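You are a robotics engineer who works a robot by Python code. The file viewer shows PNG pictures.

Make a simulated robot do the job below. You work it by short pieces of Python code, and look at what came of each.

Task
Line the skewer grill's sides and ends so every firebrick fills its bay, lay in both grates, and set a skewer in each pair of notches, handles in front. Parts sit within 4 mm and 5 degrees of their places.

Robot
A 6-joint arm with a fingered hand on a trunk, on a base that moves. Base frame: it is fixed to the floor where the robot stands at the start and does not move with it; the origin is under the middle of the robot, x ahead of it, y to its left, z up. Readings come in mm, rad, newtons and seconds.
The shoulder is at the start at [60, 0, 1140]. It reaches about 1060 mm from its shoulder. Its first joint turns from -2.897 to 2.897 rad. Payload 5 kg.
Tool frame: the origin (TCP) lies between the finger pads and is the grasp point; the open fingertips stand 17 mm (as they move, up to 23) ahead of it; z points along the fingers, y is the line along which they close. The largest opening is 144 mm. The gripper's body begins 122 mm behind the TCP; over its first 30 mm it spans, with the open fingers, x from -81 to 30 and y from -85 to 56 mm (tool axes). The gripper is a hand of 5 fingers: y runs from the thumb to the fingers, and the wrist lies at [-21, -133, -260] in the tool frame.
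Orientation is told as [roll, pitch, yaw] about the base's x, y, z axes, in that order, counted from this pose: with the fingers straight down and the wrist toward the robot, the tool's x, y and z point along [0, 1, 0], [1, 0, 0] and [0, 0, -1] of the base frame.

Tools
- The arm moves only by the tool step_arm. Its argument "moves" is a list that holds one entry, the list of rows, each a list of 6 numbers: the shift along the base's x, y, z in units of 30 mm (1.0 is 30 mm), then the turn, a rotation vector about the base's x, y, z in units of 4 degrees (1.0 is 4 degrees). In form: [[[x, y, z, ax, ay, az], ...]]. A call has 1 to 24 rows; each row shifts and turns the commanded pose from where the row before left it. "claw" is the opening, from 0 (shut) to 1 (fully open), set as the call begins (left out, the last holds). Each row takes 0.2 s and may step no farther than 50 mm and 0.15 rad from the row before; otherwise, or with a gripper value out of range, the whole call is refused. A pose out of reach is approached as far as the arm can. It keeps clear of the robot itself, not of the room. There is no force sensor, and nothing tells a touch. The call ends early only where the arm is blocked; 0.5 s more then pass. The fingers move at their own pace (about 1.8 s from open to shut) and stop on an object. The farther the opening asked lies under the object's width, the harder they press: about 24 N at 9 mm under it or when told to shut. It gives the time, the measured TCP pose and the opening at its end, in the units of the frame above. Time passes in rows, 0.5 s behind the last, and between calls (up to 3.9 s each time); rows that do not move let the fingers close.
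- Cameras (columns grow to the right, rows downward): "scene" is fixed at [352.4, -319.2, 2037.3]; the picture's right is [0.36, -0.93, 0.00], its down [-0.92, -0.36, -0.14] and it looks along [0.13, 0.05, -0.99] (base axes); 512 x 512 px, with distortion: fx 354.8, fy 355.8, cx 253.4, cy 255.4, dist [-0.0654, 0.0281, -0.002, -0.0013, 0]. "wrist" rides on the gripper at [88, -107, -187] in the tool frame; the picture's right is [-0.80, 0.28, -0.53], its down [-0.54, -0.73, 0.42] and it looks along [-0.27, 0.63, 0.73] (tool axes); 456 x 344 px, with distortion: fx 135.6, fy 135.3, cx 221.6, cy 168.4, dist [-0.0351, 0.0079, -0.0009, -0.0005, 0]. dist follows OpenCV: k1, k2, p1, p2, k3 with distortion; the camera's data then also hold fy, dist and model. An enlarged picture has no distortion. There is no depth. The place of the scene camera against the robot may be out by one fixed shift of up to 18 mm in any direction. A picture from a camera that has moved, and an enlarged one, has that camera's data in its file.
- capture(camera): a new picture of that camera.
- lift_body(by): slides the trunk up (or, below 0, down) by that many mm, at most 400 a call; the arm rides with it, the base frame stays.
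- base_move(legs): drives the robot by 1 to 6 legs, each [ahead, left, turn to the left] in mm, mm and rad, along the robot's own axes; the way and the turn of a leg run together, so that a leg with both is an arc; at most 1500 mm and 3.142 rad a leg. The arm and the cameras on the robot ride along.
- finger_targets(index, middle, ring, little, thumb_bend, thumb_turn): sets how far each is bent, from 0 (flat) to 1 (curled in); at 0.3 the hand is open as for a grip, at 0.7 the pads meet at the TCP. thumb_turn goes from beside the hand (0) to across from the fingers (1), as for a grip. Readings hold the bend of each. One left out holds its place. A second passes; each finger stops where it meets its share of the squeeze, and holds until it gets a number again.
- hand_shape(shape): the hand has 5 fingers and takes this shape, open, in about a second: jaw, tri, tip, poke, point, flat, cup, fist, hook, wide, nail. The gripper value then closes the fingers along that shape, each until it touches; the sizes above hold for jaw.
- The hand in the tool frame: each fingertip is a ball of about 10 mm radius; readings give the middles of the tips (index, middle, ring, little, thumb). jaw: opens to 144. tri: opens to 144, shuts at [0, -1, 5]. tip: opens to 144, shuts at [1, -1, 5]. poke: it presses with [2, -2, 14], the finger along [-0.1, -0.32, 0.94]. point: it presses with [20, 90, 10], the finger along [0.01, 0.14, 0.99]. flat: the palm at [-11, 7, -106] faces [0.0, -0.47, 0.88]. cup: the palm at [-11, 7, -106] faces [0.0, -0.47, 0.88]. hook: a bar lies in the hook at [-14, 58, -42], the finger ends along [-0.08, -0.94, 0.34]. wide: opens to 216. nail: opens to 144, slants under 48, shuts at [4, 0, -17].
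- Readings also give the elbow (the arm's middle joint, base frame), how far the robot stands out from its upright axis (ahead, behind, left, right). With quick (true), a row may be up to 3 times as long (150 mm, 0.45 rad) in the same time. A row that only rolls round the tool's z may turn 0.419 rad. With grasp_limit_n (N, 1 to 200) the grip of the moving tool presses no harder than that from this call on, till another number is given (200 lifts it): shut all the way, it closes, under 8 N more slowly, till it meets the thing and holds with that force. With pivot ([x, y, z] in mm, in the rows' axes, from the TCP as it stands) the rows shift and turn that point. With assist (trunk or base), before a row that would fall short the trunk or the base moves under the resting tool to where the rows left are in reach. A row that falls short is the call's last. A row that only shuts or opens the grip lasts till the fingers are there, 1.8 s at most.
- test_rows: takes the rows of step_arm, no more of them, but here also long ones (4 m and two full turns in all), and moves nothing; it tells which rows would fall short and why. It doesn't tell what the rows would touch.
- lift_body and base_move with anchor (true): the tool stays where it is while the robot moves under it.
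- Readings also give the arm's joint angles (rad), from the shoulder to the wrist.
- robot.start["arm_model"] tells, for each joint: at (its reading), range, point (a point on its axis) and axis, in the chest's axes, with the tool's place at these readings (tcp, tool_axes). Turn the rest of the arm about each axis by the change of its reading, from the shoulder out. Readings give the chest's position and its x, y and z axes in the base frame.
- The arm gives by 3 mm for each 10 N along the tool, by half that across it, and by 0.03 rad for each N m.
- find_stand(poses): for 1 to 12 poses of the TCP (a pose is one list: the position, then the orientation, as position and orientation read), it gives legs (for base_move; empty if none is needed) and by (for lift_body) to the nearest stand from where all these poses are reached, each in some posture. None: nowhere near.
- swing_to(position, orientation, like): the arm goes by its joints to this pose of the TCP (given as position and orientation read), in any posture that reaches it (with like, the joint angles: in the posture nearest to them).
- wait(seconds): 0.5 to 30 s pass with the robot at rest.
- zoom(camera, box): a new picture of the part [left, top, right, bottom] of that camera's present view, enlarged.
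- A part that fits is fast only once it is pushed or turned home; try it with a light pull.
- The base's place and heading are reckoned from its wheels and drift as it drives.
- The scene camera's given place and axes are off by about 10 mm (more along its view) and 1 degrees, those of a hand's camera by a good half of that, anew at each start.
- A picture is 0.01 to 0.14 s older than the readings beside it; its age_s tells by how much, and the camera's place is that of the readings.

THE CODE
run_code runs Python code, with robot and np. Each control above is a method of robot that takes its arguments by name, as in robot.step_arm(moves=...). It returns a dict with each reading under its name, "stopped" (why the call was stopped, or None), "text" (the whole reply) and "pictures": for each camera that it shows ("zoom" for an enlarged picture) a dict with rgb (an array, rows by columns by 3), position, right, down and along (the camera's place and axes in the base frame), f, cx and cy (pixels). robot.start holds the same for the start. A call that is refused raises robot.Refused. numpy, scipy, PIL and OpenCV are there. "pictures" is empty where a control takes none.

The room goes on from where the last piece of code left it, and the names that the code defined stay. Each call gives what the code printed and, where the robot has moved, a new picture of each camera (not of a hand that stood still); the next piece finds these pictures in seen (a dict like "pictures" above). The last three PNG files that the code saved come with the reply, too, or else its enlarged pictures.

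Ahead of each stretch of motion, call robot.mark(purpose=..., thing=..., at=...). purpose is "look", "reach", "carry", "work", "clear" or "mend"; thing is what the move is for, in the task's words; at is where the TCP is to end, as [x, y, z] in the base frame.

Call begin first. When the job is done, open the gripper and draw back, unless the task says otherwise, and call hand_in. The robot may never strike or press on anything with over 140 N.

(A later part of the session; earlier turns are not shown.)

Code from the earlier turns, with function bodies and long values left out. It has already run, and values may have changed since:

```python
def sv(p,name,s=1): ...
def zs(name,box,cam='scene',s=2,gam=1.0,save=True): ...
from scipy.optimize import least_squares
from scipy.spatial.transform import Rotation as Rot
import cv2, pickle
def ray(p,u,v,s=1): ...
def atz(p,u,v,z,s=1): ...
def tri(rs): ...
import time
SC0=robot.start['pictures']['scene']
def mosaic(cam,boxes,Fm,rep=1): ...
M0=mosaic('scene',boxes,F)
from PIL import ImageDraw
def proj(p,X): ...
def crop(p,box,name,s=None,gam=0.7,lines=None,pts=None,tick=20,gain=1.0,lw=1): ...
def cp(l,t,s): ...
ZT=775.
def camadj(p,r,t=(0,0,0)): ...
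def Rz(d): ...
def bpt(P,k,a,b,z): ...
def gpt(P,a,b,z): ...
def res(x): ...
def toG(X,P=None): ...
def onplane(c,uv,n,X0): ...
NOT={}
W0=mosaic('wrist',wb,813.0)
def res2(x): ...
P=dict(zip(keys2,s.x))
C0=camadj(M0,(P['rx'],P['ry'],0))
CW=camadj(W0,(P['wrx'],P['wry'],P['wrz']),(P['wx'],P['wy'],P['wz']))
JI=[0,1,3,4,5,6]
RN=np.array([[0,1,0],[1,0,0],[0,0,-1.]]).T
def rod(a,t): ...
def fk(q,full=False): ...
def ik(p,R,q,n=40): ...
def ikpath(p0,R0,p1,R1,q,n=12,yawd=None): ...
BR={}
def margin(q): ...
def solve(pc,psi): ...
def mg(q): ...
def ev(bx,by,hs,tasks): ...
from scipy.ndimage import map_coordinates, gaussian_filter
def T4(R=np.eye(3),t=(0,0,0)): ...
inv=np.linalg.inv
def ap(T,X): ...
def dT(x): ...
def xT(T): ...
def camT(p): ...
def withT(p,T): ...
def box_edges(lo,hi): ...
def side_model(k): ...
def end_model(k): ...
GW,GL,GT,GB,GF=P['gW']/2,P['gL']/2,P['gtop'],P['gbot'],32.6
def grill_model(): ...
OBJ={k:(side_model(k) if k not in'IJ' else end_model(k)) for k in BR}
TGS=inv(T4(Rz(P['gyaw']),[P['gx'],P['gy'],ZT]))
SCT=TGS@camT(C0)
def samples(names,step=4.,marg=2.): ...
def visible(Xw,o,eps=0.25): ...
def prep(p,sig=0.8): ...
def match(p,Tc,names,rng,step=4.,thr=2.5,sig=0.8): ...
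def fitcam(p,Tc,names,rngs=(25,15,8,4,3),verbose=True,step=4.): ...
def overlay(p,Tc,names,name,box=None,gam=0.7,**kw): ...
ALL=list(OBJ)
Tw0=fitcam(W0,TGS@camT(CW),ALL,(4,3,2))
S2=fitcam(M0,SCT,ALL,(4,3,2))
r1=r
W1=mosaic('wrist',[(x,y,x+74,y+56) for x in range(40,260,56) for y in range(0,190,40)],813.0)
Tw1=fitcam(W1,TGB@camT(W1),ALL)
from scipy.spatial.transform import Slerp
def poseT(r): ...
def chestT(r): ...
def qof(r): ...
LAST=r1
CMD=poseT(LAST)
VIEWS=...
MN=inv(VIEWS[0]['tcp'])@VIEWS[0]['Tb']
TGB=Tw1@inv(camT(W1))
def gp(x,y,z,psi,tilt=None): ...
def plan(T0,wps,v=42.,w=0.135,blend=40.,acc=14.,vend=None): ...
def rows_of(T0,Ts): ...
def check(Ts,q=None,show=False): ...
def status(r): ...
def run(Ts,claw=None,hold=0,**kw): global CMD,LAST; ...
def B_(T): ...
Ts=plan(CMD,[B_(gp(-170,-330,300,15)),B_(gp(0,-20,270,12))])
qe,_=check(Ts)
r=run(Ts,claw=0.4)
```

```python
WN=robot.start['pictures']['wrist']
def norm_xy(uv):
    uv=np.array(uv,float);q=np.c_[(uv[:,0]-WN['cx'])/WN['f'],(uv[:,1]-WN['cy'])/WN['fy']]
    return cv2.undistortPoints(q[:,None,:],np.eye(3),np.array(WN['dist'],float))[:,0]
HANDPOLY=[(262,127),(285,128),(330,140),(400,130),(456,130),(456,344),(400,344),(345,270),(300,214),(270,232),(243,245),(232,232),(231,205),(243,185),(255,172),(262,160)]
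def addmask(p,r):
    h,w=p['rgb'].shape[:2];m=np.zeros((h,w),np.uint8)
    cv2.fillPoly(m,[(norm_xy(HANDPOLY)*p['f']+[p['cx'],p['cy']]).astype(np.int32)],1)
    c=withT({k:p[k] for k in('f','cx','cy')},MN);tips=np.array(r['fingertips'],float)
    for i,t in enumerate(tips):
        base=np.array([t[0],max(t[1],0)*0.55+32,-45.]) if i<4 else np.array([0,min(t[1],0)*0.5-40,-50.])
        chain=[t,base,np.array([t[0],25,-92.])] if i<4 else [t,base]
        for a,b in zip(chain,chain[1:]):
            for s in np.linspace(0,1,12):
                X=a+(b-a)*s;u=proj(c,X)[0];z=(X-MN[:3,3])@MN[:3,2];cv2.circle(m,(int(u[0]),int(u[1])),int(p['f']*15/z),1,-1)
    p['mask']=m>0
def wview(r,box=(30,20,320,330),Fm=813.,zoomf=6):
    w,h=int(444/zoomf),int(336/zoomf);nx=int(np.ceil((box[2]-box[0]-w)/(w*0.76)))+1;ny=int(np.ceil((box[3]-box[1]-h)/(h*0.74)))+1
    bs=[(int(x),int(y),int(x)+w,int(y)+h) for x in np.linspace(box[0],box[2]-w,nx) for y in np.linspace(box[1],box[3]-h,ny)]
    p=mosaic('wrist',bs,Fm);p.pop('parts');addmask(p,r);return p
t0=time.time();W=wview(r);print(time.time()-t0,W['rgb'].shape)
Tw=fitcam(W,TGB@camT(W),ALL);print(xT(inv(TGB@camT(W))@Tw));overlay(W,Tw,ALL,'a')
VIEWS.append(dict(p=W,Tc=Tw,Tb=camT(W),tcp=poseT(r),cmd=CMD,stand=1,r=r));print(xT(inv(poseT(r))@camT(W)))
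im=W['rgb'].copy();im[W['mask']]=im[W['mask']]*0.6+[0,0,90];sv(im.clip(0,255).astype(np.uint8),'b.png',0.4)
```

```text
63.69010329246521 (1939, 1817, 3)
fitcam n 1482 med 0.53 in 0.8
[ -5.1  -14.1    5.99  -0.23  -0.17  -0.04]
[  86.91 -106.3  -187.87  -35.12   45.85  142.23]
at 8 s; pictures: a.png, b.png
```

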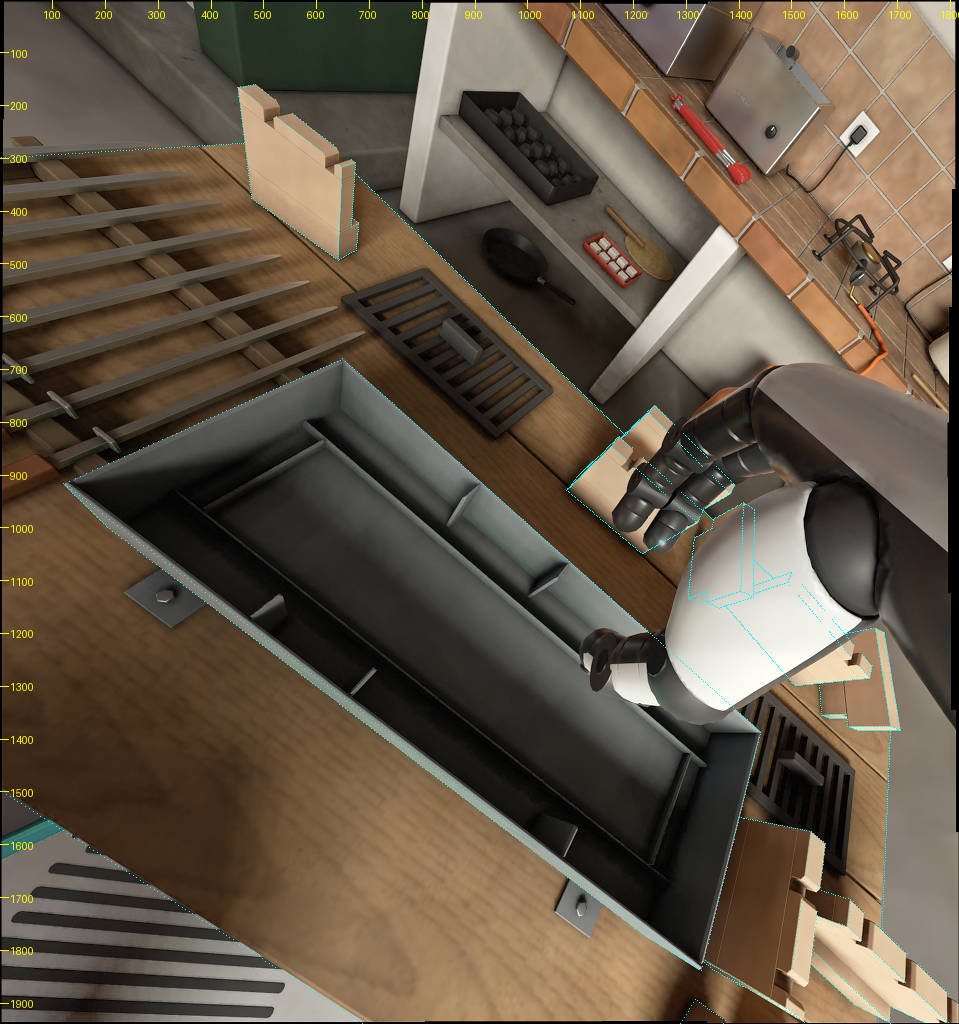

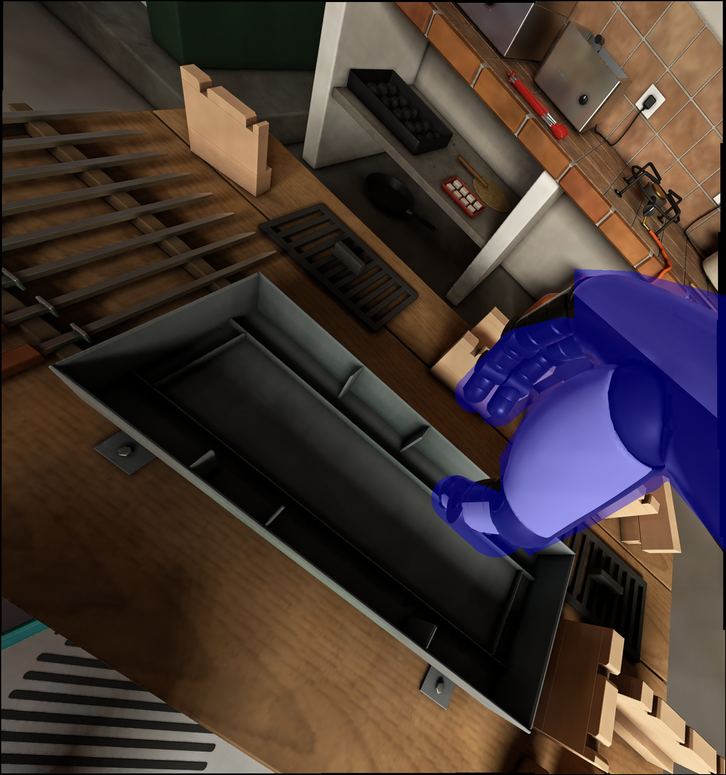

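```python
print([inv(v['tcp'])@v['Tb'] for v in VIEWS][0])
Rm=np.array([[-0.80,0.28,-0.53],[-0.54,-0.73,0.42],[-0.27,0.63,0.73]]).T
ms=[inv(v['tcp'])@v['Tb'] for v in VIEWS];MN=T4(Rot.from_matrix([m[:3,:3] for m in ms]).mean().as_matrix(),(88,-107,-187))
def calib(views,verbose=True,stand=1):
    stands=sorted({v['stand'] for v in views}-{stand})
    def un(x):
        return x[0],T4(Rot.from_euler('xyz',x[4:7],degrees=True).as_matrix(),x[1:4]),MN@dT(x[7:13])
    def f(x):
        s,TBG,M=un(x);r=[]
        for v in views:
            D=np.eye(4)
            if v['stand']!=stand:
                i=13+3*stands.index(v['stand']);D=T4(Rz(x[i+2]),(x[i],x[i+1],0))
            Tc=v['Tc'].copy();Tc[:3,3]*=s;tool=D@TBG@Tc@inv(M)
            for Tm in (v['tcp'],v['Tb']@inv(MN)):
                e=xT(inv(Tm)@tool);r+=list(e/np.array([1.2,1.2,1.2,.17,.17,.17])/v.get('sd',1))
        r+=list(x[7:10]/4)+list(x[10:13]/0.4)+list(x[4:6]/0.15)
        for i in range(13,len(x),3): r+=list(x[i:i+2]/4)+[x[i+2]/0.3]
        r+=list((ap(TBG,SCT[:3,3]*s)-SC0['position'])/14)
        return np.array(r)
    x0=np.r_[1,545,-320,770,0,0,-18.9,np.zeros(6+3*len(stands))];so=least_squares(f,x0,x_scale=np.r_[0.01,np.ones(len(x0)-1)]);s,TBG,M=un(so.x)
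    sd=np.sqrt(np.diag(inv(so.jac.T@so.jac)))
    if verbose:
        print('scale %.4f+-%.4f'%(s,sd[0]),'TBG',so.x[1:7],sd[1:7],'\nmount',so.x[7:13],sd[7:13],so.x[13:]);print((so.fun[:12*len(views)].reshape(-1,12)*np.tile([1.2,1.2,1.2,.17,.17,.17],2)),so.fun[-3:]*14)
    return s,TBG,M
s,TBG,MT=calib(VIEWS)
```

```text
[[  -0.8    -0.54   -0.27   87.78]
 [   0.28   -0.73    0.63 -104.9 ]
 [  -0.54    0.42    0.73 -187.02]
 [   0.      0.      0.      1.  ]]
scale 0.9770+-0.0020 TBG [ 528.5  -322.58  781.94   -0.16    0.18  -18.83] [3.91 4.01 4.05 0.11 0.11 0.11] 
mount [-0.45 -0.75 -2.35  0.02  0.05 -0.07] [3.86 3.83 3.82 0.11 0.14 0.13] [-0.21  2.4   0.08]
[[-0.37  1.21  0.61 -0.12  0.04  0.03  0.15 -1.2   0.95 -0.01  0.11 -0.01]
 [ 0.26 -0.11  0.35 -0.04  0.   -0.07 -0.26 -0.35 -0.41 -0.13 -0.08 -0.01]
 [-0.41  0.47 -1.25  0.16 -0.05  0.03  0.76 -0.12 -0.4   0.14 -0.03  0.01]] [  5.69 -11.91 -21.37]
at 8 s; pictures: none, as the robot has not moved
```

```python
S=0.977
PM={k:P[k]*S for k in('H','t','tf','hl','He','te','hs','Lf','gL','gW','gtop','gbot')};PM['Le']=128.5*S;PM['gfl']=32.6*S
PM.update(tx0=-213.1*S,tx1=376.3*S,ty0=-611.9*S,ty1=611.9*S)
for k in BR: PM.update({k+'x':BR[k]['c'][0]*S,k+'y':BR[k]['c'][1]*S,k+'th':BR[k]['th']})
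for k in 'ABCDEFGH': PM[k+'L']=P[k+'L']*S
NOT={k:[n*S for n in v] for k,v in NOT.items()}
def build(PM):
    O={}
    for k in 'ABCDEFGH':
        t,tf,H,hl,L=PM['t'],PM['tf'],PM['H'],PM['hl'],PM[k+'L']/2;a0,a1,a2=-t/2,t/2,tf-t/2;E=[];ns=sorted(NOT[k]);L0=P[k+'L']*S/2
        cuts=[-L]+[v for n in ns for v in(n-8.5,n+8.5)]+[L];c0=[-L0]+cuts[1:-1]+[L0]
        for a in(a0,a1):
            for i in range(0,len(cuts),2):
                if c0[i+1]-c0[i]>5:E.append(((a,cuts[i],H),(a,cuts[i+1],H)))
        for b in(-L,L):
            pr=[(a0,0),(a0,H),(a1,H),(a1,hl),(a2,hl),(a2,0),(a0,0)]
            for u,v in zip(pr,pr[1:]):E.append(((u[0],b,u[1]),(v[0],b,v[1])))
        for a,z in[(a0,0),(a2,0),(a2,hl)]:E.append(((a,-L,z),(a,L,z)))
        O[k]=dict(E=E,B=[((a0,-L,0),(a1,L,H)),((a0,-L,0),(a2,L,hl))])
    for k in 'IJ':
        t,H,hs,L,Lf=PM['te']/2,PM['He'],PM['hs'],PM['Le']/2,PM['Lf']/2;E=[]
        pr=[(-Lf,0),(-Lf,hs),(-L,hs),(-L,H),(L,H),(L,hs),(Lf,hs),(Lf,0),(-Lf,0)]
        for u,v in zip(pr,pr[1:]):
            for a in(-t,t):E.append(((a,u[0],u[1]),(a,v[0],v[1])))
            E.append(((-t,u[0],u[1]),(t,u[0],u[1])))
        O[k]=dict(E=E,B=[((-t,-L,hs),(t,L,H)),((-t,-Lf,0),(t,Lf,hs))])
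    for k in BR:O[k]['T']=T4(Rz(PM[k+'th']),(PM[k+'x'],PM[k+'y'],0))
    GW,GL,GT,GB,GF=PM['gW']/2,PM['gL']/2,PM['gtop'],PM['gbot'],PM['gfl']
    O['grill']=dict(E=box_edges((-GW,-GL,GB),(GW,GL,GT)),B=[((-GW,-GL,GB),(GW,GL,GF)),((-GW,-GL,GB),(-GW+2,GL,GT)),((GW-2,-GL,GB),(GW,GL,GT)),((-GW,-GL,GB),(GW,-GL+2,GT)),((-GW,GL-2,GB),(GW,GL,GT))],T=np.eye(4))
    a,b,c,d=PM['tx0'],PM['tx1'],PM['ty0'],PM['ty1']
    O['table']=dict(E=[((a,c,0),(a,d,0)),((b,c,0),(b,d,0)),((a,c,0),(b,c,0)),((a,d,0),(b,d,0))],B=[((a,c,-30),(b,d,0))],T=np.eye(4))
    return O
OBJ=build(PM)
for v in VIEWS: v['Tc'][:3,3]*=S
SCT=S2.copy();SCT[:3,3]*=S
s,TBG,MT=calib(VIEWS);TGB=inv(TBG)
G=TGB@CMD;print(G[:3,3])
Ts=plan(CMD,[B_(gp(PM['Ax']-45,PM['Ay']-60,205,11.3)),B_(gp(PM['Ax'],PM['Ay'],160,11.3))]);check(Ts)
r=run(Ts);print(r['text'])
W=wview(r,box=(60,30,300,300),Fm=610.,zoomf=4.5)
pred=TGB@poseT(r)@MT;Tw=fitcam(W,pred,ALL);print(xT(inv(pred)@Tw));overlay(W,Tw,ALL,'a')
```

```text
scale 1.0000+-0.0020 TBG [ 528.63 -322.6   782.06   -0.16    0.18  -18.84] [3.91 4.   4.05 0.11 0.11 0.11] 
mount [-0.33 -0.9  -2.36  0.02  0.05 -0.07] [3.86 3.83 3.82 0.11 0.14 0.13] [-0.21  2.41  0.08]
[[-0.37  1.21  0.61 -0.12  0.04  0.03  0.15 -1.2   0.94 -0.01  0.11 -0.01]
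 [ 0.25 -0.12  0.35 -0.04  0.   -0.07 -0.26 -0.35 -0.42 -0.13 -0.08 -0.01]
 [-0.41  0.48 -1.25  0.16 -0.05  0.03  0.76 -0.11 -0.4   0.14 -0.03  0.01]] [  3.95 -11.45 -22.92]
[ 13.01 -10.73 255.31]
rows 16 ikerr 0.0001 elbow 0.97..2.31 J5 -0.65..0.27 J6 0.45..0.84 J7 -0.79..0.55 maxstep 0.22
t 12.1 stop None G [241.71 477.87 160.55] psi 11.3 err [ 3.37  1.35  0.54 -0.08  0.26  0.03] gap 57.7 trunk 76.0
t: 12.1
position: [912.3, 51.9, 940.5]
orientation: [-0.004, 0.008, -0.131]
finger_gap: 57.7
shape: tri
bend: [0.54, 0.54, 0.95, 0.96, 0.54, 1.0]
fingertips: [[11.6, 39.1, 6.1], [-11.9, 40.1, 6.1], [-36.3, -9.1, -79.1], [-52.7, -11.0, -88.3], [-0.2, -39.6, 3.9]]
joint angles: [-0.347, 0.932, 0.0, 0.934, -0.644, 0.859, 0.482]
elbow: [398.2, -87.2, 1285.7]
joints allow a turn about the tool's z of: [0.524, -1.047]
trunk travel left (down, up): [-514.0, 76.0]
robot x, y, heading: [47.6, -195.2, -0.006]
stands out: [952.0, 319.0, 369.0, 319.0]
chest position: [50.7, -191.4, 1105.4]
chest axes: [[1.0, -0.0042, -0.0018], [0.0042, 1.0, -0.0011], [0.0018, 0.0011, 1.0]]
fitcam n 297 med 0.36 in 0.81
[-4.32  0.42  6.01  0.06  0.42 -0.07]
at 12 s; pictures: scene, wrist, a.png
```

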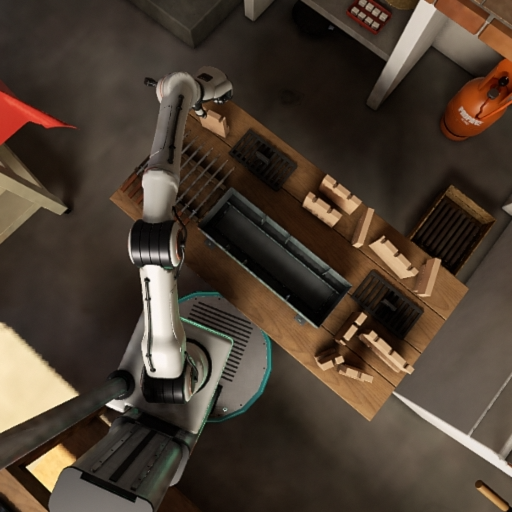

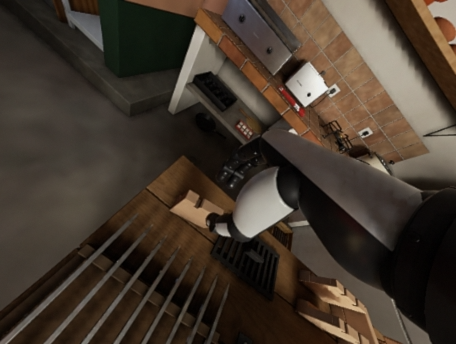

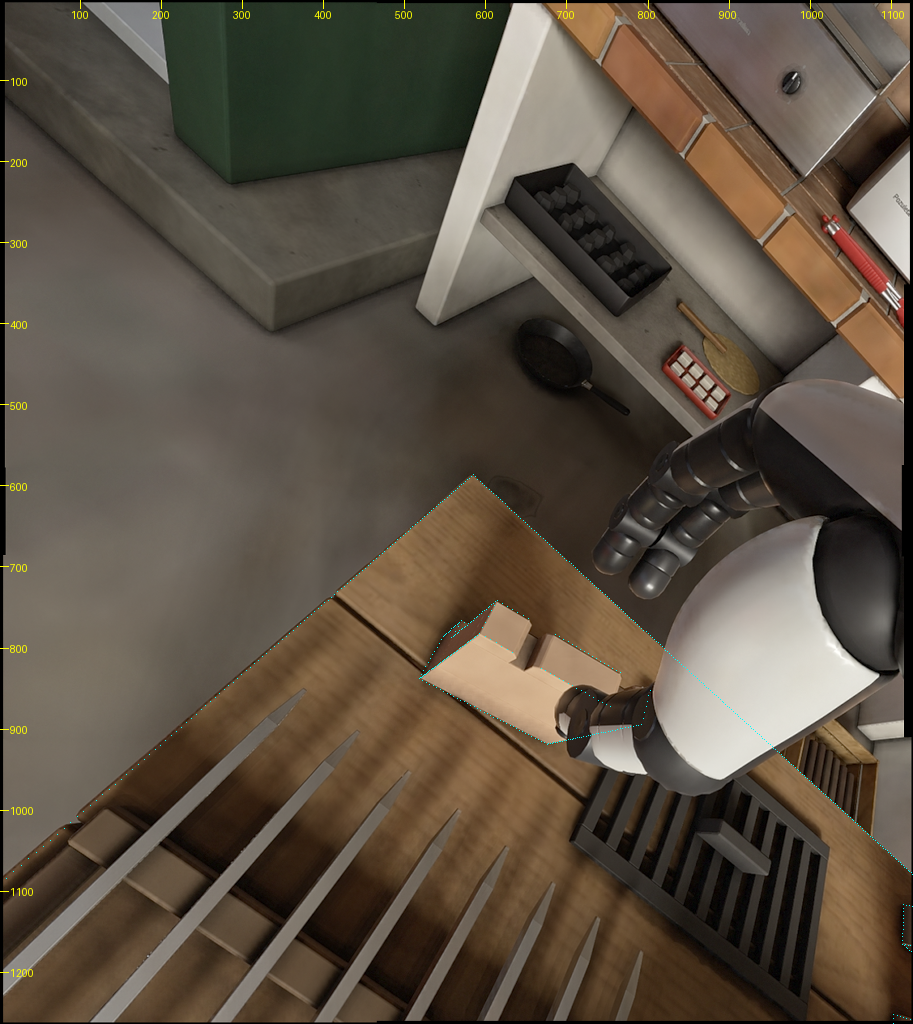

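```python
W=wview(r,box=(70,140,400,344),Fm=610.,zoomf=4.5)
pred=TGB@poseT(r)@MT;Tw=fitcam(W,pred,ALL);print(xT(inv(pred)@Tw));overlay(W,Tw,ALL,'a')
VIEWS.append(dict(p=W,Tc=Tw,Tb=camT(W),tcp=poseT(r),cmd=CMD,stand=1,r=r))
for v in VIEWS[:2]: addmask(v['p'],v['r'])
SV=dict(p=M0,Tc=SCT)
def bundle(views,PM,it=2,rng=3):
    global OBJ
    ks=[k for k in PM if k!='gfl']
    for _ in range(it):
        OBJ=build(PM);ms=[]
        for v in views:
            m=match(v['p'],v['Tc'],ALL,rng,step=5.)
            m['fr']=np.array([np.linalg.norm(x-np.array(OBJ[k]['E'][j][0]))/np.linalg.norm(np.subtract(*OBJ[k]['E'][j])) for (k,j),x in zip(m['I'],m['Xl'])])
            off={};n=0
            for k in ALL: off[k]=n;n+=len(OBJ[k]['E'])
            m['ei']=np.array([off[k]+j for k,j in m['I']]);ms.append(m)
        def f(x):
            Q=dict(PM);Q.update(zip(ks,x));O=build(Q);EE=np.concatenate([ap(O[k]['T'],np.array(O[k]['E'],float)) for k in ALL]);out=[]
            for i,(v,m) in enumerate(zip(views,ms)):
                X=EE[m['ei'],0]*(1-m['fr'][:,None])+EE[m['ei'],1]*m['fr'][:,None];c={a:v['p'][a] for a in('f','cx','cy')}
                out.append(((proj(withT(c,v['Tc']@dT(x[len(ks)+6*i:len(ks)+6*i+6])),X)-m['uv'])*m['n']).sum(1))
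            out.append([(Q['gL']-PM['gL'])*20]);return np.concatenate(out)
        so=least_squares(f,np.r_[[PM[k] for k in ks],np.zeros(6*len(views))],loss='cauchy',f_scale=0.5,max_nfev=25)
        PM=dict(PM);PM.update(zip(ks,so.x))
        for i,v in enumerate(views): v['Tc']=v['Tc']@dT(so.x[len(ks)+6*i:len(ks)+6*i+6])
        print('BA',len(so.fun),np.median(np.abs(so.fun)).round(3))
    OBJ=build(PM);return PM
t0=time.time();PM=bundle(VIEWS+[SV],PM);SCT=SV['Tc'];print(time.time()-t0,{k:round(float(v),2) for k,v in PM.items()})
s,TBG,MT=calib(VIEWS)
```

```text
fitcam n 799 med 0.4 in 0.79
[ 0.29  0.71  3.57  0.09 -0.08 -0.01]
BA 7575 0.278
BA 7684 0.277
8.422382593154907 {'H': 114.46, 't': 19.6, 'tf': 31.73, 'hl': 38.94, 'He': 100.26, 'te': 20.07, 'hs': 41.78, 'Lf': 94.69, 'gL': 511.08, 'gW': 175.03, 'gtop': 103.39, 'gbot': 28.5, 'Le': 125.92, 'gfl': 31.85, 'tx0': -208.74, 'tx1': 367.79, 'ty0': -600.1, 'ty1': 599.5, 'Ax': 239.32, 'Ay': 475.73, 'Ath': 11.37, 'Bx': 232.14, 'By': -22.37, 'Bth': 2.8, 'Cx': 313.41, 'Cy': -36.42, 'Cth': -0.17, 'Dx': 258.78, 'Dy': -310.11, 'Dth': -7.37, 'Ex': -17.8, 'Ey': -338.39, 'Eth': -89.82, 'Fx': 1.1, 'Fy': -474.59, 'Fth': 176.97, 'Gx': -141.21, 'Gy': -353.68, 'Gth': 63.07, 'Hx': -117.43, 'Hy': -440.43, 'Hth': 201.06, 'Ix': 271.27, 'Iy': -169.62, 'Ith': -70.39, 'Jx': 280.06, 'Jy': -441.01, 'Jth': -70.77, 'AL': 100.13, 'BL': 130.56, 'CL': 145.68, 'DL': 160.71, 'EL': 115.49, 'FL': 176.08, 'GL': 70.4, 'HL': 85.51}
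scale 0.9963+-0.0011 TBG [ 529.27 -321.74  782.33    0.02    0.05  -18.72] [3.77 3.85 3.91 0.09 0.1  0.07] 
mount [-0.1  -1.24 -2.15  0.1  -0.05 -0.07] [3.81 3.79 3.8  0.09 0.12 0.1 ] [-0.33  1.48  0.17]
[[-0.33  1.22  0.49 -0.19 -0.03  0.05  0.19 -1.19  0.83 -0.08  0.04  0.01]
 [ 0.33 -0.1   0.2  -0.07  0.01 -0.01 -0.18 -0.34 -0.56 -0.16 -0.07  0.04]
 [-0.53  0.57 -1.6   0.13 -0.04  0.02  0.64 -0.03 -0.74  0.11 -0.02 -0.  ]
 [-0.62  0.97  1.13  0.13  0.08 -0.11  0.61 -1.14  0.06  0.14  0.02 -0.01]] [  3.5  -10.48 -24.51]
at 12 s; pictures: a.png
```

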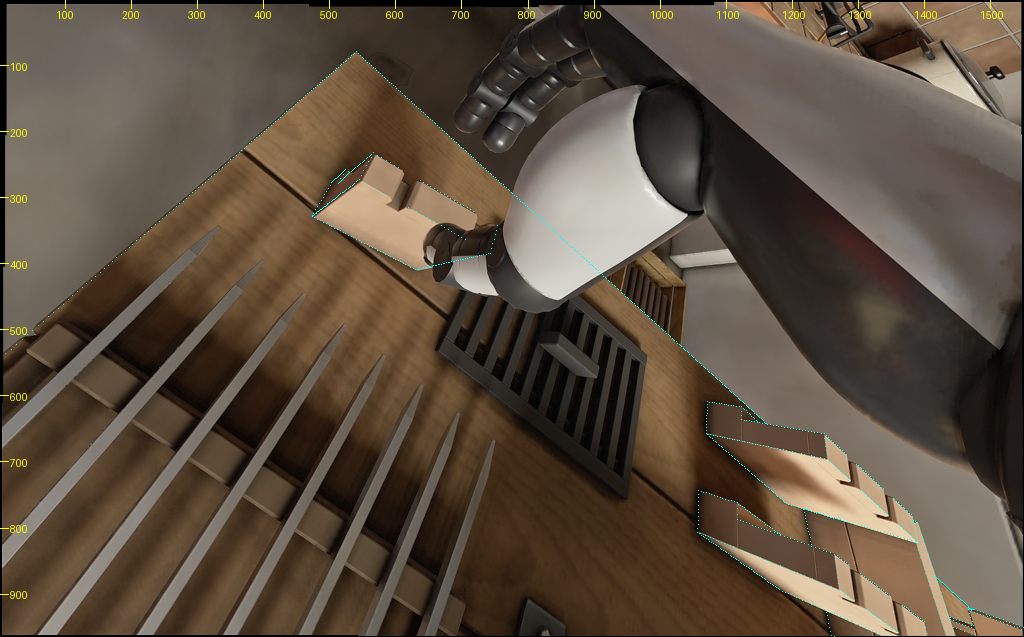

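```python
S2_=0.996
PM={k:(v if k.endswith('th') else v*S2_) for k,v in PM.items()};OBJ=build(PM);NOT={k:[n*S2_ for n in v] for k,v in NOT.items()}
for v in VIEWS+[SV]: v['Tc'][:3,3]*=S2_
SCT=SV['Tc'];s,TBG,MT=calib(VIEWS);TGB=inv(TBG)
def circ(X,o,rad,n=40):
    d=X-o;d=d/np.linalg.norm(d);a=np.cross(d,[0.3,0.5,0.8]);a/=np.linalg.norm(a);b=np.cross(d,a);t=np.linspace(0,2*np.pi,n+1)
    c=X+rad*(np.cos(t)[:,None]*a+np.sin(t)[:,None]*b);return [(c[i],c[i+1]) for i in range(0,n,2)]
def zoom1(cam,box):
    p=robot.zoom(camera=cam,box=[int(b) for b in box])['pictures']['zoom'];return p
pz=mosaic('wrist',[(195,160,269,216),(195,195,269,251)],813.)
L=[]
for i in(0,1,4): L+=circ(np.array(r['fingertips'][i]),MT[:3,3],10)
crop(withT(pz,MT),(0,0,pz['rgb'].shape[1],pz['rgb'].shape[0]),'a',lines=L,gam=0.6)
ps=zoom1('scene',(170,50,255,135));toolG=VIEWS[-1]['Tc']@inv(MT);print(xT(toolG));L=[]
for i in(0,1,4): L+=circ(ap(toolG,r['fingertips'][i]),SCT[:3,3],10)
crop(withT(ps,SCT),(0,0,512,512),'b',lines=L,gam=0.6)
```

```text
scale 1.0003+-0.0011 TBG [ 529.27 -321.74  782.33    0.02    0.05  -18.72] [3.77 3.85 3.91 0.09 0.1  0.07] 
mount [-0.1  -1.24 -2.15  0.1  -0.05 -0.07] [3.81 3.79 3.8  0.09 0.12 0.1 ] [-0.33  1.48  0.17]
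[[-0.33  1.22  0.49 -0.19 -0.03  0.05  0.19 -1.19  0.83 -0.08  0.04  0.01]
 [ 0.33 -0.1   0.2  -0.07  0.01 -0.01 -0.18 -0.34 -0.56 -0.16 -0.07  0.04]
 [-0.53  0.57 -1.6   0.13 -0.04  0.02  0.64 -0.03 -0.74  0.11 -0.02 -0.  ]
 [-0.62  0.97  1.13  0.13  0.08 -0.11  0.61 -1.14  0.06  0.14  0.02 -0.01]] [  3.5  -10.48 -24.51]
[ 243.72  476.31  156.95 -113.96 -139.06    0.84]
at 12 s; pictures: a.png, b.png
```

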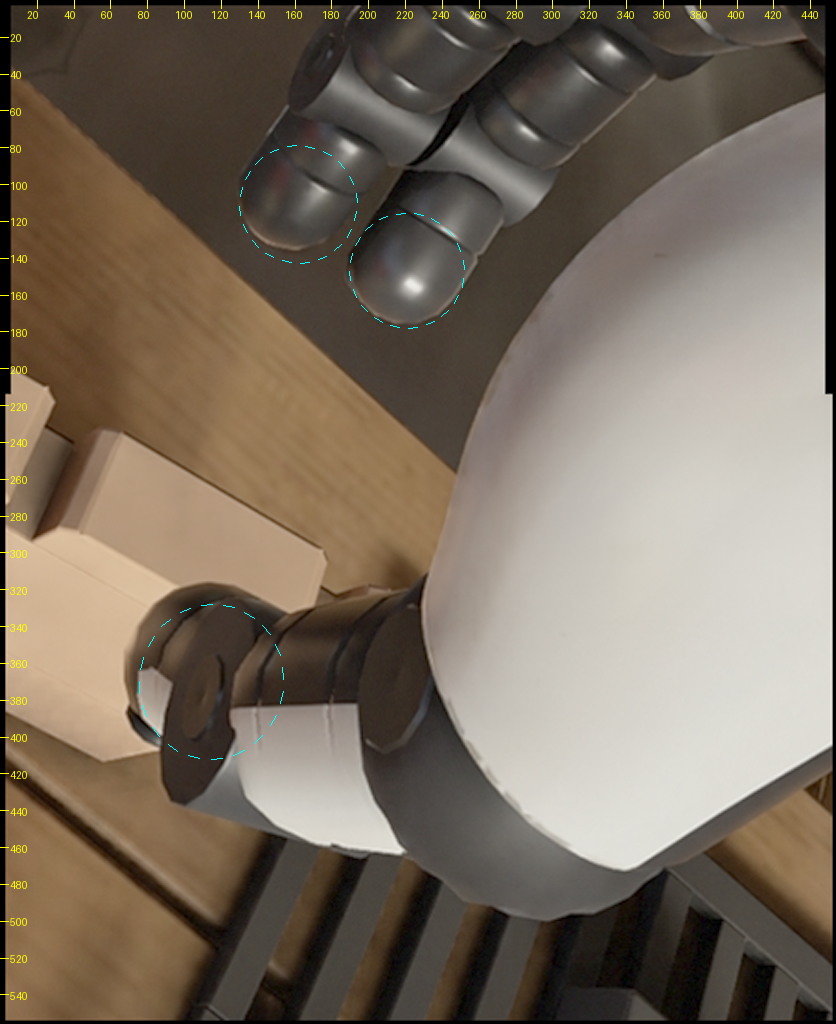

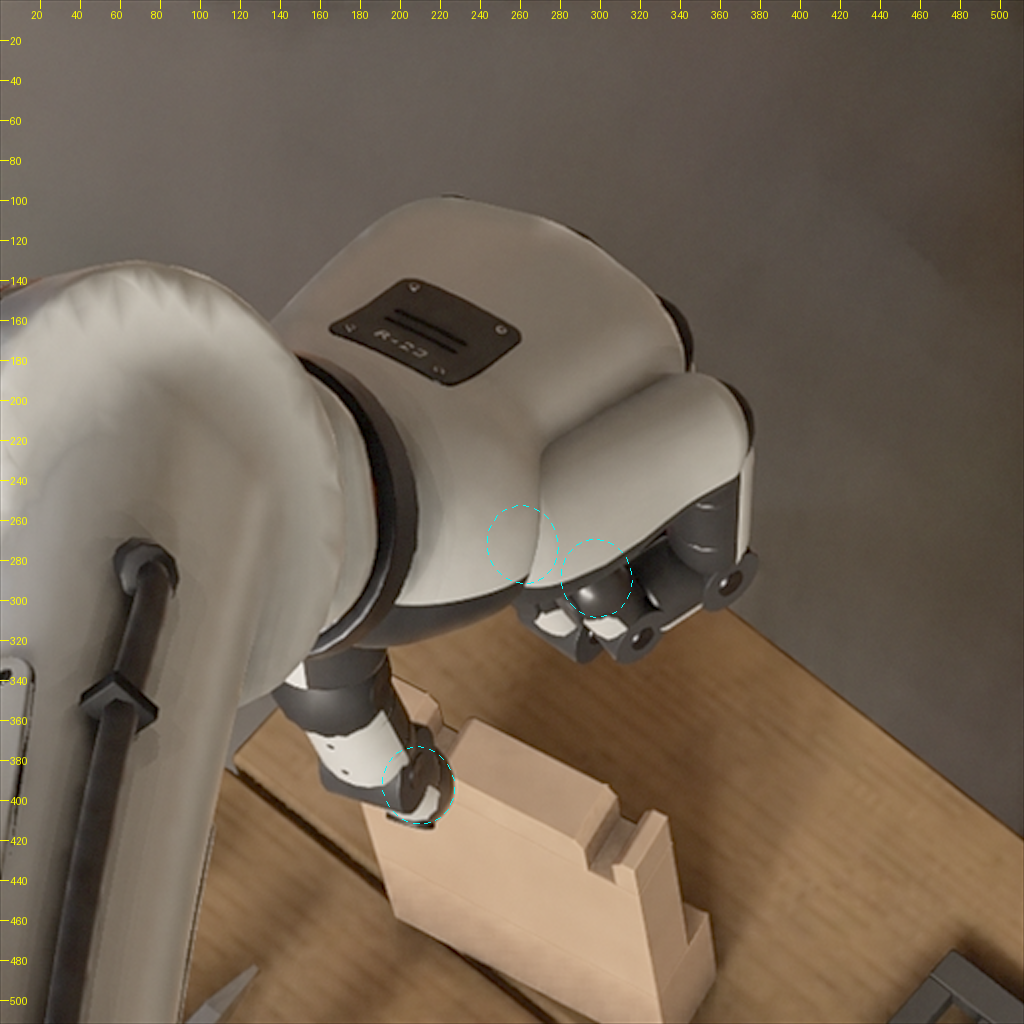

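```python
def diffG(Ta,Tb):
    return np.r_[Ta[:3,3]-Tb[:3,3],np.degrees(Rot.from_matrix(Ta[:3,:3]@Tb[:3,:3].T).as_rotvec())]
for v in VIEWS[2:]: print('cam-cmd',diffG(v['Tc']@inv(MT),TGB@v['cmd']),'cam-read',diffG(v['Tc']@inv(MT),TGB@v['tcp']))
BIAS=np.mean([diffG(v['Tc']@inv(MT),TGB@v['cmd']) for v in VIEWS[2:]],0);print(BIAS)
def C_(T,b=None):
    b=BIAS if b is None else b
    return inv(TGB)@T4(Rot.from_rotvec(-np.radians(b[3:])).as_matrix()@T[:3,:3],T[:3,3]-b[:3])
b=diffG(VIEWS[-1]['Tc']@inv(MT),TGB@CMD)
tg=gp(PM['Ax'],PM['Ay'],96,PM['Ath'])
Ts=plan(CMD,[C_(gp(PM['Ax'],PM['Ay'],130,PM['Ath']),b),C_(tg,b)],v=25,acc=8,blend=10);check(Ts)
r=run(Ts);
r=run([],claw=0,hold=1);print(r['text'])
```

```text
cam-cmd [ 2.45  3.19  1.22 -0.06  0.02 -0.01] cam-read [ 0.71 -0.41  1.47 -0.06  0.12 -0.02]
cam-cmd [ 3.78  1.79 -0.69 -0.1   0.36  0.14] cam-read [ 1.03 -0.57 -1.23  0.05  0.14  0.11]
[ 3.12  2.49  0.26 -0.08  0.19  0.06]
rows 5 ikerr 0.0001 elbow 0.93..1.07 J5 -0.70..-0.64 J6 0.69..0.86 J7 0.48..0.66 maxstep 0.07
t 13.6 stop None G [243.42 477.31 120.18] psi 11.7 err [10.08  2.14 23.48 -0.71 -2.81  0.5 ] gap 59.6 trunk 76.0
t 15.5 stop None G [234.63 474.63  98.98] psi 11.4 err [0.88 2.44 2.28 0.07 0.1  0.16] gap 32.1 trunk 76.0
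t: 15.5
position: [903.9, 52.4, 881.3]
orientation: [0.002, -0.004, -0.128]
finger_gap: 32.1
shape: tri
bend: [0.62, 0.62, 1.0, 1.0, 0.64, 1.0]
fingertips: [[11.3, 24.9, 5.4], [-12.8, 27.0, 3.9], [-35.8, -8.9, -88.8], [-51.1, -9.0, -96.8], [2.0, -11.2, 0.4]]
joint angles: [-0.354, 0.955, 0.0, 1.044, -0.689, 0.707, 0.637]
elbow: [401.4, -88.1, 1277.5]
joints allow a turn about the tool's z of: [0.698, -0.349]
trunk travel left (down, up): [-514.0, 76.0]
robot x, y, heading: [47.6, -195.2, -0.006]
stands out: [936.0, 319.0, 369.0, 319.0]
chest position: [50.4, -191.0, 1103.7]
chest axes: [[1.0, -0.0042, -0.0016], [0.0042, 1.0, -0.0011], [0.0016, 0.0011, 1.0]]
at 15 s; pictures: scene, wrist
```

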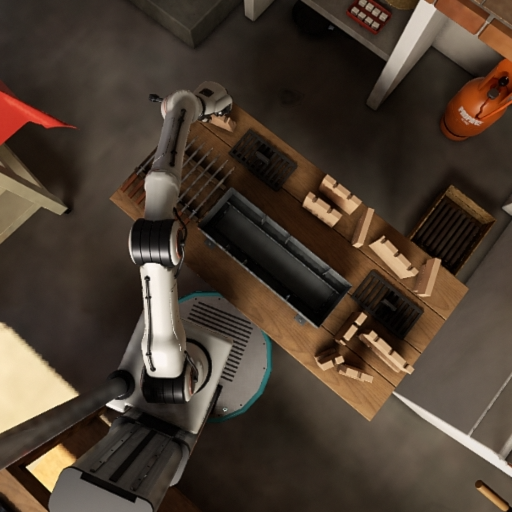

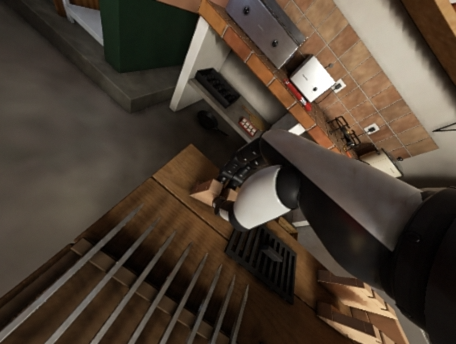

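```python
pz=mosaic('wrist',[(180,160,254,216),(180,195,254,251),(220,140,294,196)],813.)
toolG=TGB@poseT(r)
overlay(pz,toolG@MT,['A','table'],'a',gam=0.6)
ps=zoom1('scene',(170,60,255,145));overlay(ps,SCT,['A','table'],'b',gam=0.6)
```

```text
at 15 s; pictures: a.png, b.png
```

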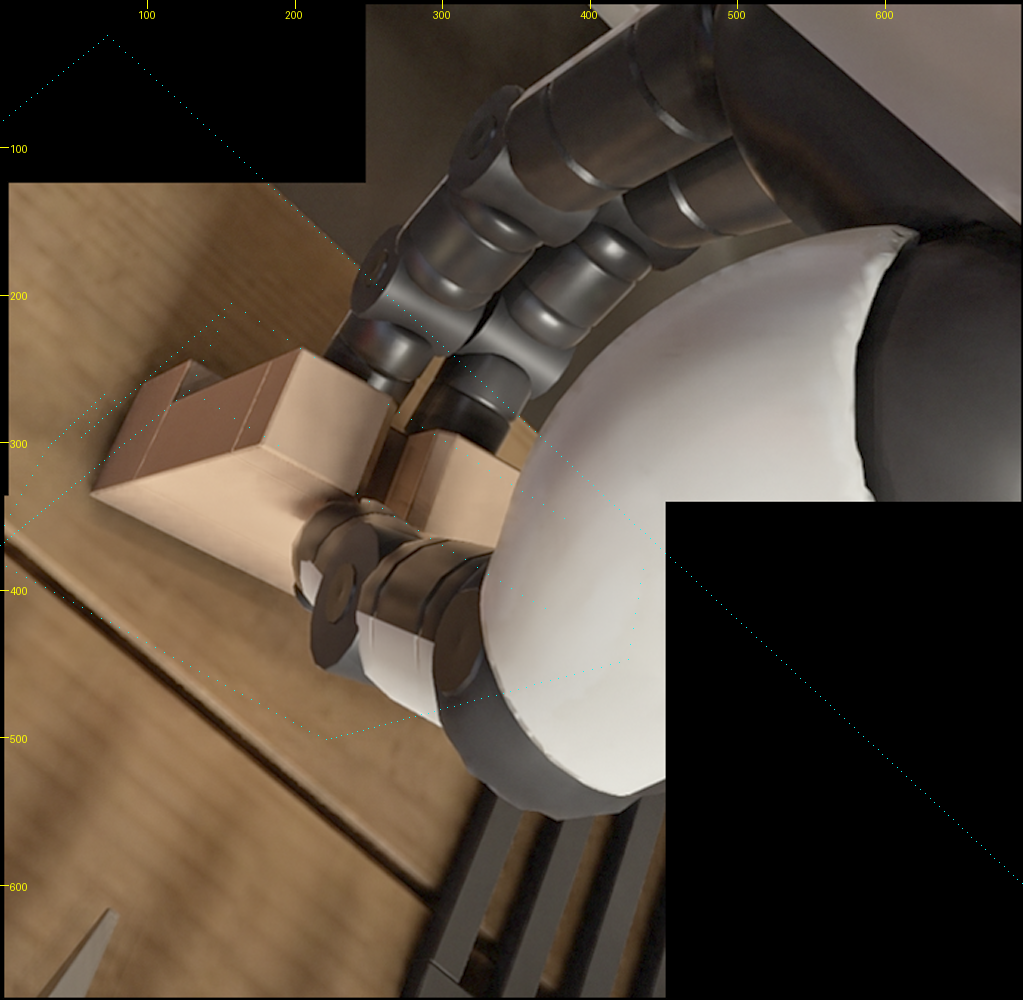

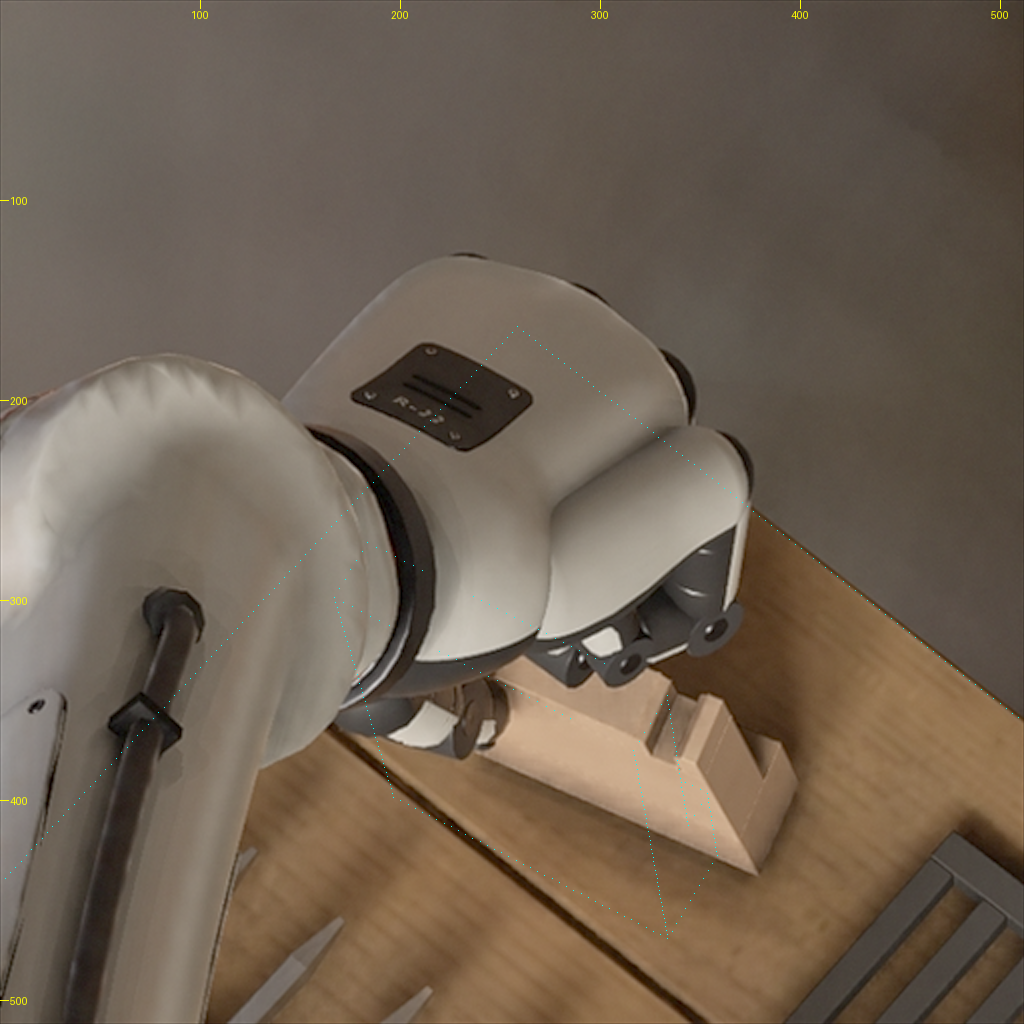

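```python
LOG=[]
_step=robot.step_arm
print(np.array(rows_of(VIEWS[-1]['cmd'],Ts))*[30,30,30,4,4,4])
def fitobj(k,views,rngs=(12,8,4,3),step=2.5,verbose=True,prior=None):
    T0=OBJ[k]['T'].copy()
    for rng in rngs:
        ms=[match(p,Tc,[k],rng,step=step,sig=1.5 if rng>10 else 0.8) for p,Tc in views];T=OBJ[k]['T']
        def f(x):
            out=[((proj(withT({a:p[a] for a in('f','cx','cy')},Tc),ap(T@dT(x),m['Xl']))-m['uv'])*m['n']).sum(1) for (p,Tc),m in zip(views,ms) if len(m['Xl'])]
            return np.concatenate(out+[x/np.array([30,30,30,15,15,15.])])
        so=least_squares(f,np.zeros(6),loss='cauchy',f_scale=max(0.5,rng/6));OBJ[k]['T']=T@dT(so.x)
    sd=np.sqrt(np.diag(inv(so.jac.T@so.jac)))*2
    if verbose: print('fitobj',k,[len(m['Xl']) for m in ms],'med',np.median(np.abs(so.fun)).round(2),'in',(np.abs(so.fun)<1).mean().round(2),'moved',xT(inv(T0)@OBJ[k]['T']),'sd',sd)
    return OBJ[k]['T']
def fitpts(k,obs):
    T=OBJ[k]['T']
    f=lambda x:np.concatenate([proj(withT({a:p[a] for a in('f','cx','cy')},Tc),ap(T@dT(x),X))[0]-uv for p,Tc,X,uv in obs])
    so=least_squares(f,np.zeros(6));OBJ[k]['T']=T@dT(so.x);print(so.x,so.fun)
W=wview(r,box=(70,140,400,344),Fm=610.,zoomf=4.5);pred=TGB@poseT(r)@MT
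Tw=fitcam(W,pred,[k for k in ALL if k!='A'],rngs=(8,4,3));print(xT(inv(pred)@Tw));addmask(pz,r)
h,w=pz['rgb'].shape[:2];c1=cp(0,0,1024/max(h,w));c2=cp(0,0,2);t,L,H,tf,hl=PM['t']/2,PM['AL']/2,PM['H'],PM['tf'],PM['hl']
fitpts('A',[(pz,Tw,(-t,L,0),c1(90,494)),(pz,Tw,(-t,L,H),c1(262,444)),(pz,Tw,(t,L,H),c1(302,348)),(pz,Tw,(tf-t,L,hl),c1(190,360)),(ps,SCT,(-t,-L,0),c2(757,875)),(ps,SCT,(t,-L,H),c2(724,701)),(ps,SCT,(-t,-L,H),c2(694,766)),(ps,SCT,(tf-t,-L,hl),c2(782,743))])
TA_=fitobj('A',[(pz,Tw),(ps,SCT)],rngs=(4,3));print(xT(TA_));print('in tool',xT(inv(Tw@inv(MT))@TA_@T4(RN.T)), ap(inv(Tw@inv(MT))@TA_,[[0,0,H],[0,0,H-23],[0,0,0]]))
overlay(pz,Tw,['A','table'],'a',gam=0.6);overlay(ps,SCT,['A','table'],'b',gam=0.6)
```

```text
[[ -1.41  -0.15  -6.44   0.03  -0.14   0.01]
 [ -2.96  -0.31 -13.9    0.05  -0.28   0.02]
 [ -1.53  -0.15 -19.79   0.03  -0.15   0.01]
 [ -0.01   0.01 -14.22   0.     0.    -0.  ]
 [ -0.     0.    -6.6   -0.    -0.    -0.  ]]
fitcam n 446 med 0.26 in 0.88
[ 2.16 -0.35  0.03 -0.12 -0.3   0.04]
[ 28.43 -14.64   2.68   0.58 -13.05   3.37] [-0.93 -0.24 -1.04  0.52  0.71 -0.26  1.12 -0.    0.63  0.6  -0.31 -0.18  0.85 -0.77 -0.72  0.13]
fitobj A [141, 221] med 0.2 in 0.84 moved [ 0.02  0.44 -0.22  0.06  0.09  0.16] sd [0.17 0.22 0.67 0.16 0.13 0.17]
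[269.07 465.52   2.47   1.9  -12.87  14.85]
in tool [-15.47  31.8   96.94 -12.92   0.32  -3.51] [[-16.88   6.34 -14.18]
 [-16.6   11.47   8.24]
 [-15.47  31.8   96.94]]
at 15 s; pictures: a.png, b.png
```

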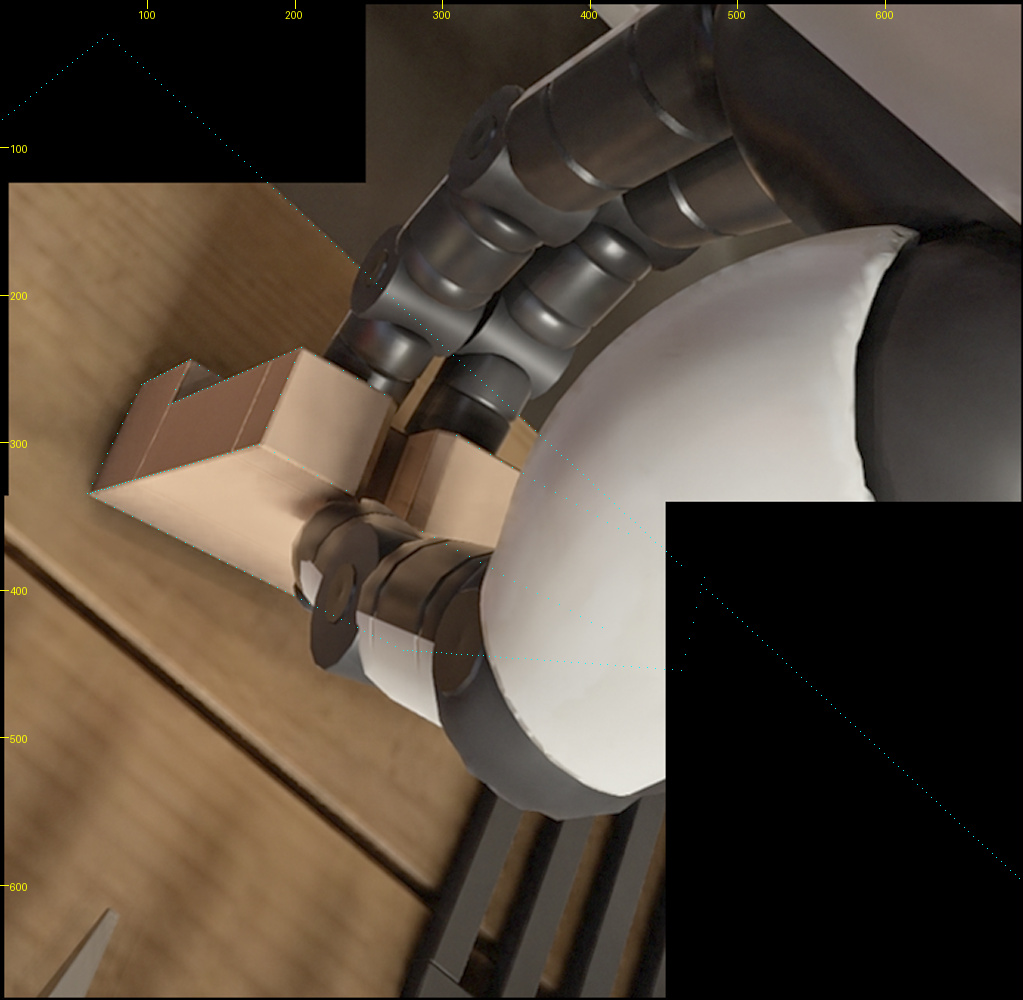

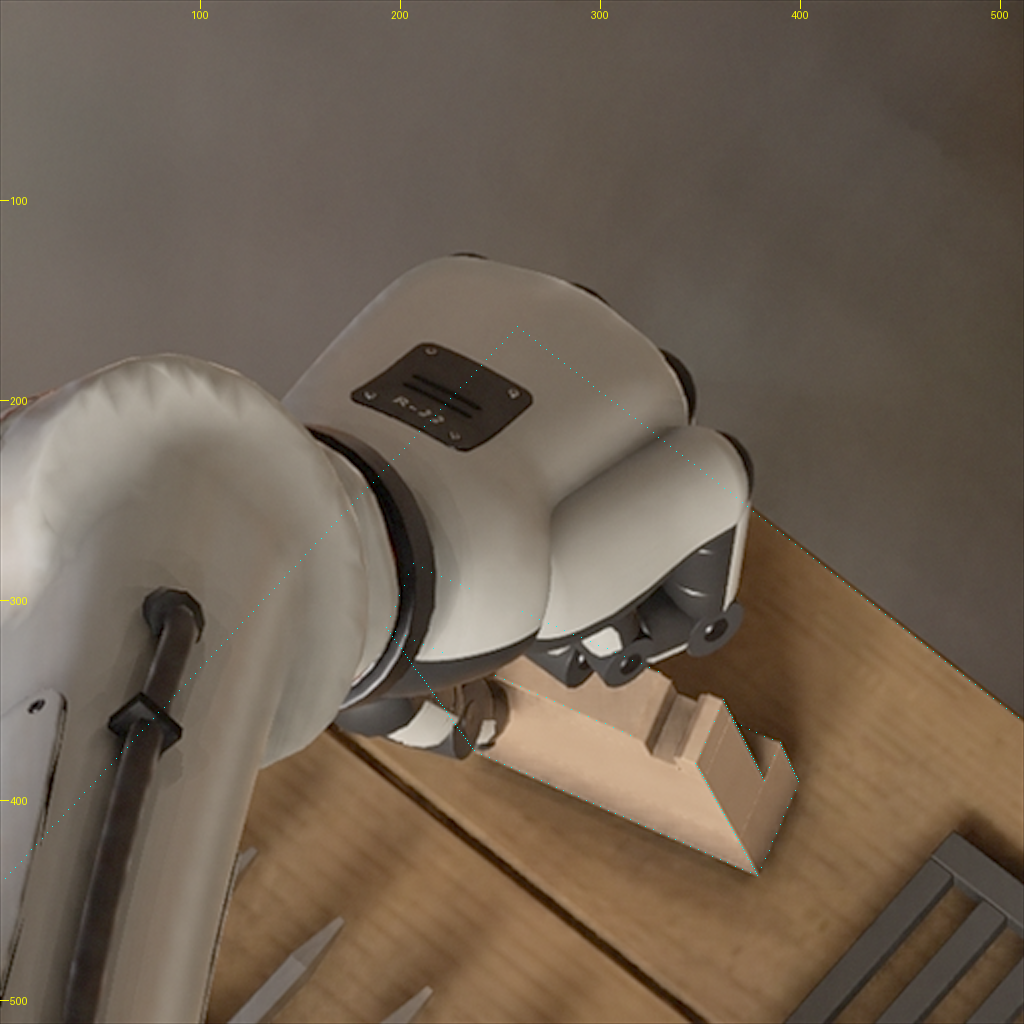

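```python
def run(Ts,claw=None,hold=0,**kw):
    global CMD,LAST
    Ts=list(Ts);Ts+= [Ts[-1] if Ts else CMD]*hold
    n=int(np.ceil(len(Ts)/24));sz=int(np.ceil(len(Ts)/n))
    for i in range(0,len(Ts),sz):
        ch=Ts[i:i+sz];a=dict(moves=[rows_of(CMD,ch)],**kw)
        if claw is not None and i==0:a['claw']=claw
        r=robot.step_arm(**a);LAST=r;CMD=ch[-1];LOG.append((a,{k:v for k,v in r.items() if k!='pictures'},CMD))
        if r['stopped']: print(r['text']);status(r);CMD=poseT(r);raise RuntimeError('stopped')
    status(r);return r
def shiftG(d,T=None):
    T=(CMD if T is None else T).copy();T[:3,3]+=TGB[:3,:3].T@np.array(d,float);return T
robot.mark(purpose='mend',thing='firebrick',at=[float(v) for v in C_(gp(269,465.6,96,14.8))[:3,3]])
r=run(plan(CMD,[shiftG(Rz(14.85)@[24,0,0])],v=8,acc=4));print(r['fingertips'])
ps=zoom1('scene',(170,60,255,145));OBJ['A']['T']=T4(Rz(14.85),(269.3,465.6,0));fitobj('A',[(ps,SCT)]);overlay(ps,SCT,['A','table'],'b',gam=0.6);print(xT(OBJ['A']['T']))
```

```text
t 16.9 stop None G [258.45 479.43  97.2 ] psi 11.5 err [1.03 0.96 0.5  0.26 0.25 0.28] gap 29.5 trunk 76.0
[[11.9, 25.0, 4.9], [-12.7, 25.6, 3.8], [-35.6, -6.2, -93.7], [-53.0, -7.8, -98.9], [1.1, -9.9, -1.2]]
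fitobj A [168] med 0.14 in 0.85 moved [ 2.57  0.46 -4.93 -0.13  0.28 -0.07] sd [3.21 2.28 7.49 0.54 0.65 0.55]
[271.67 466.7   -4.93  -0.16   0.26  14.78]
at 17 s; pictures: scene, wrist, b.png
```

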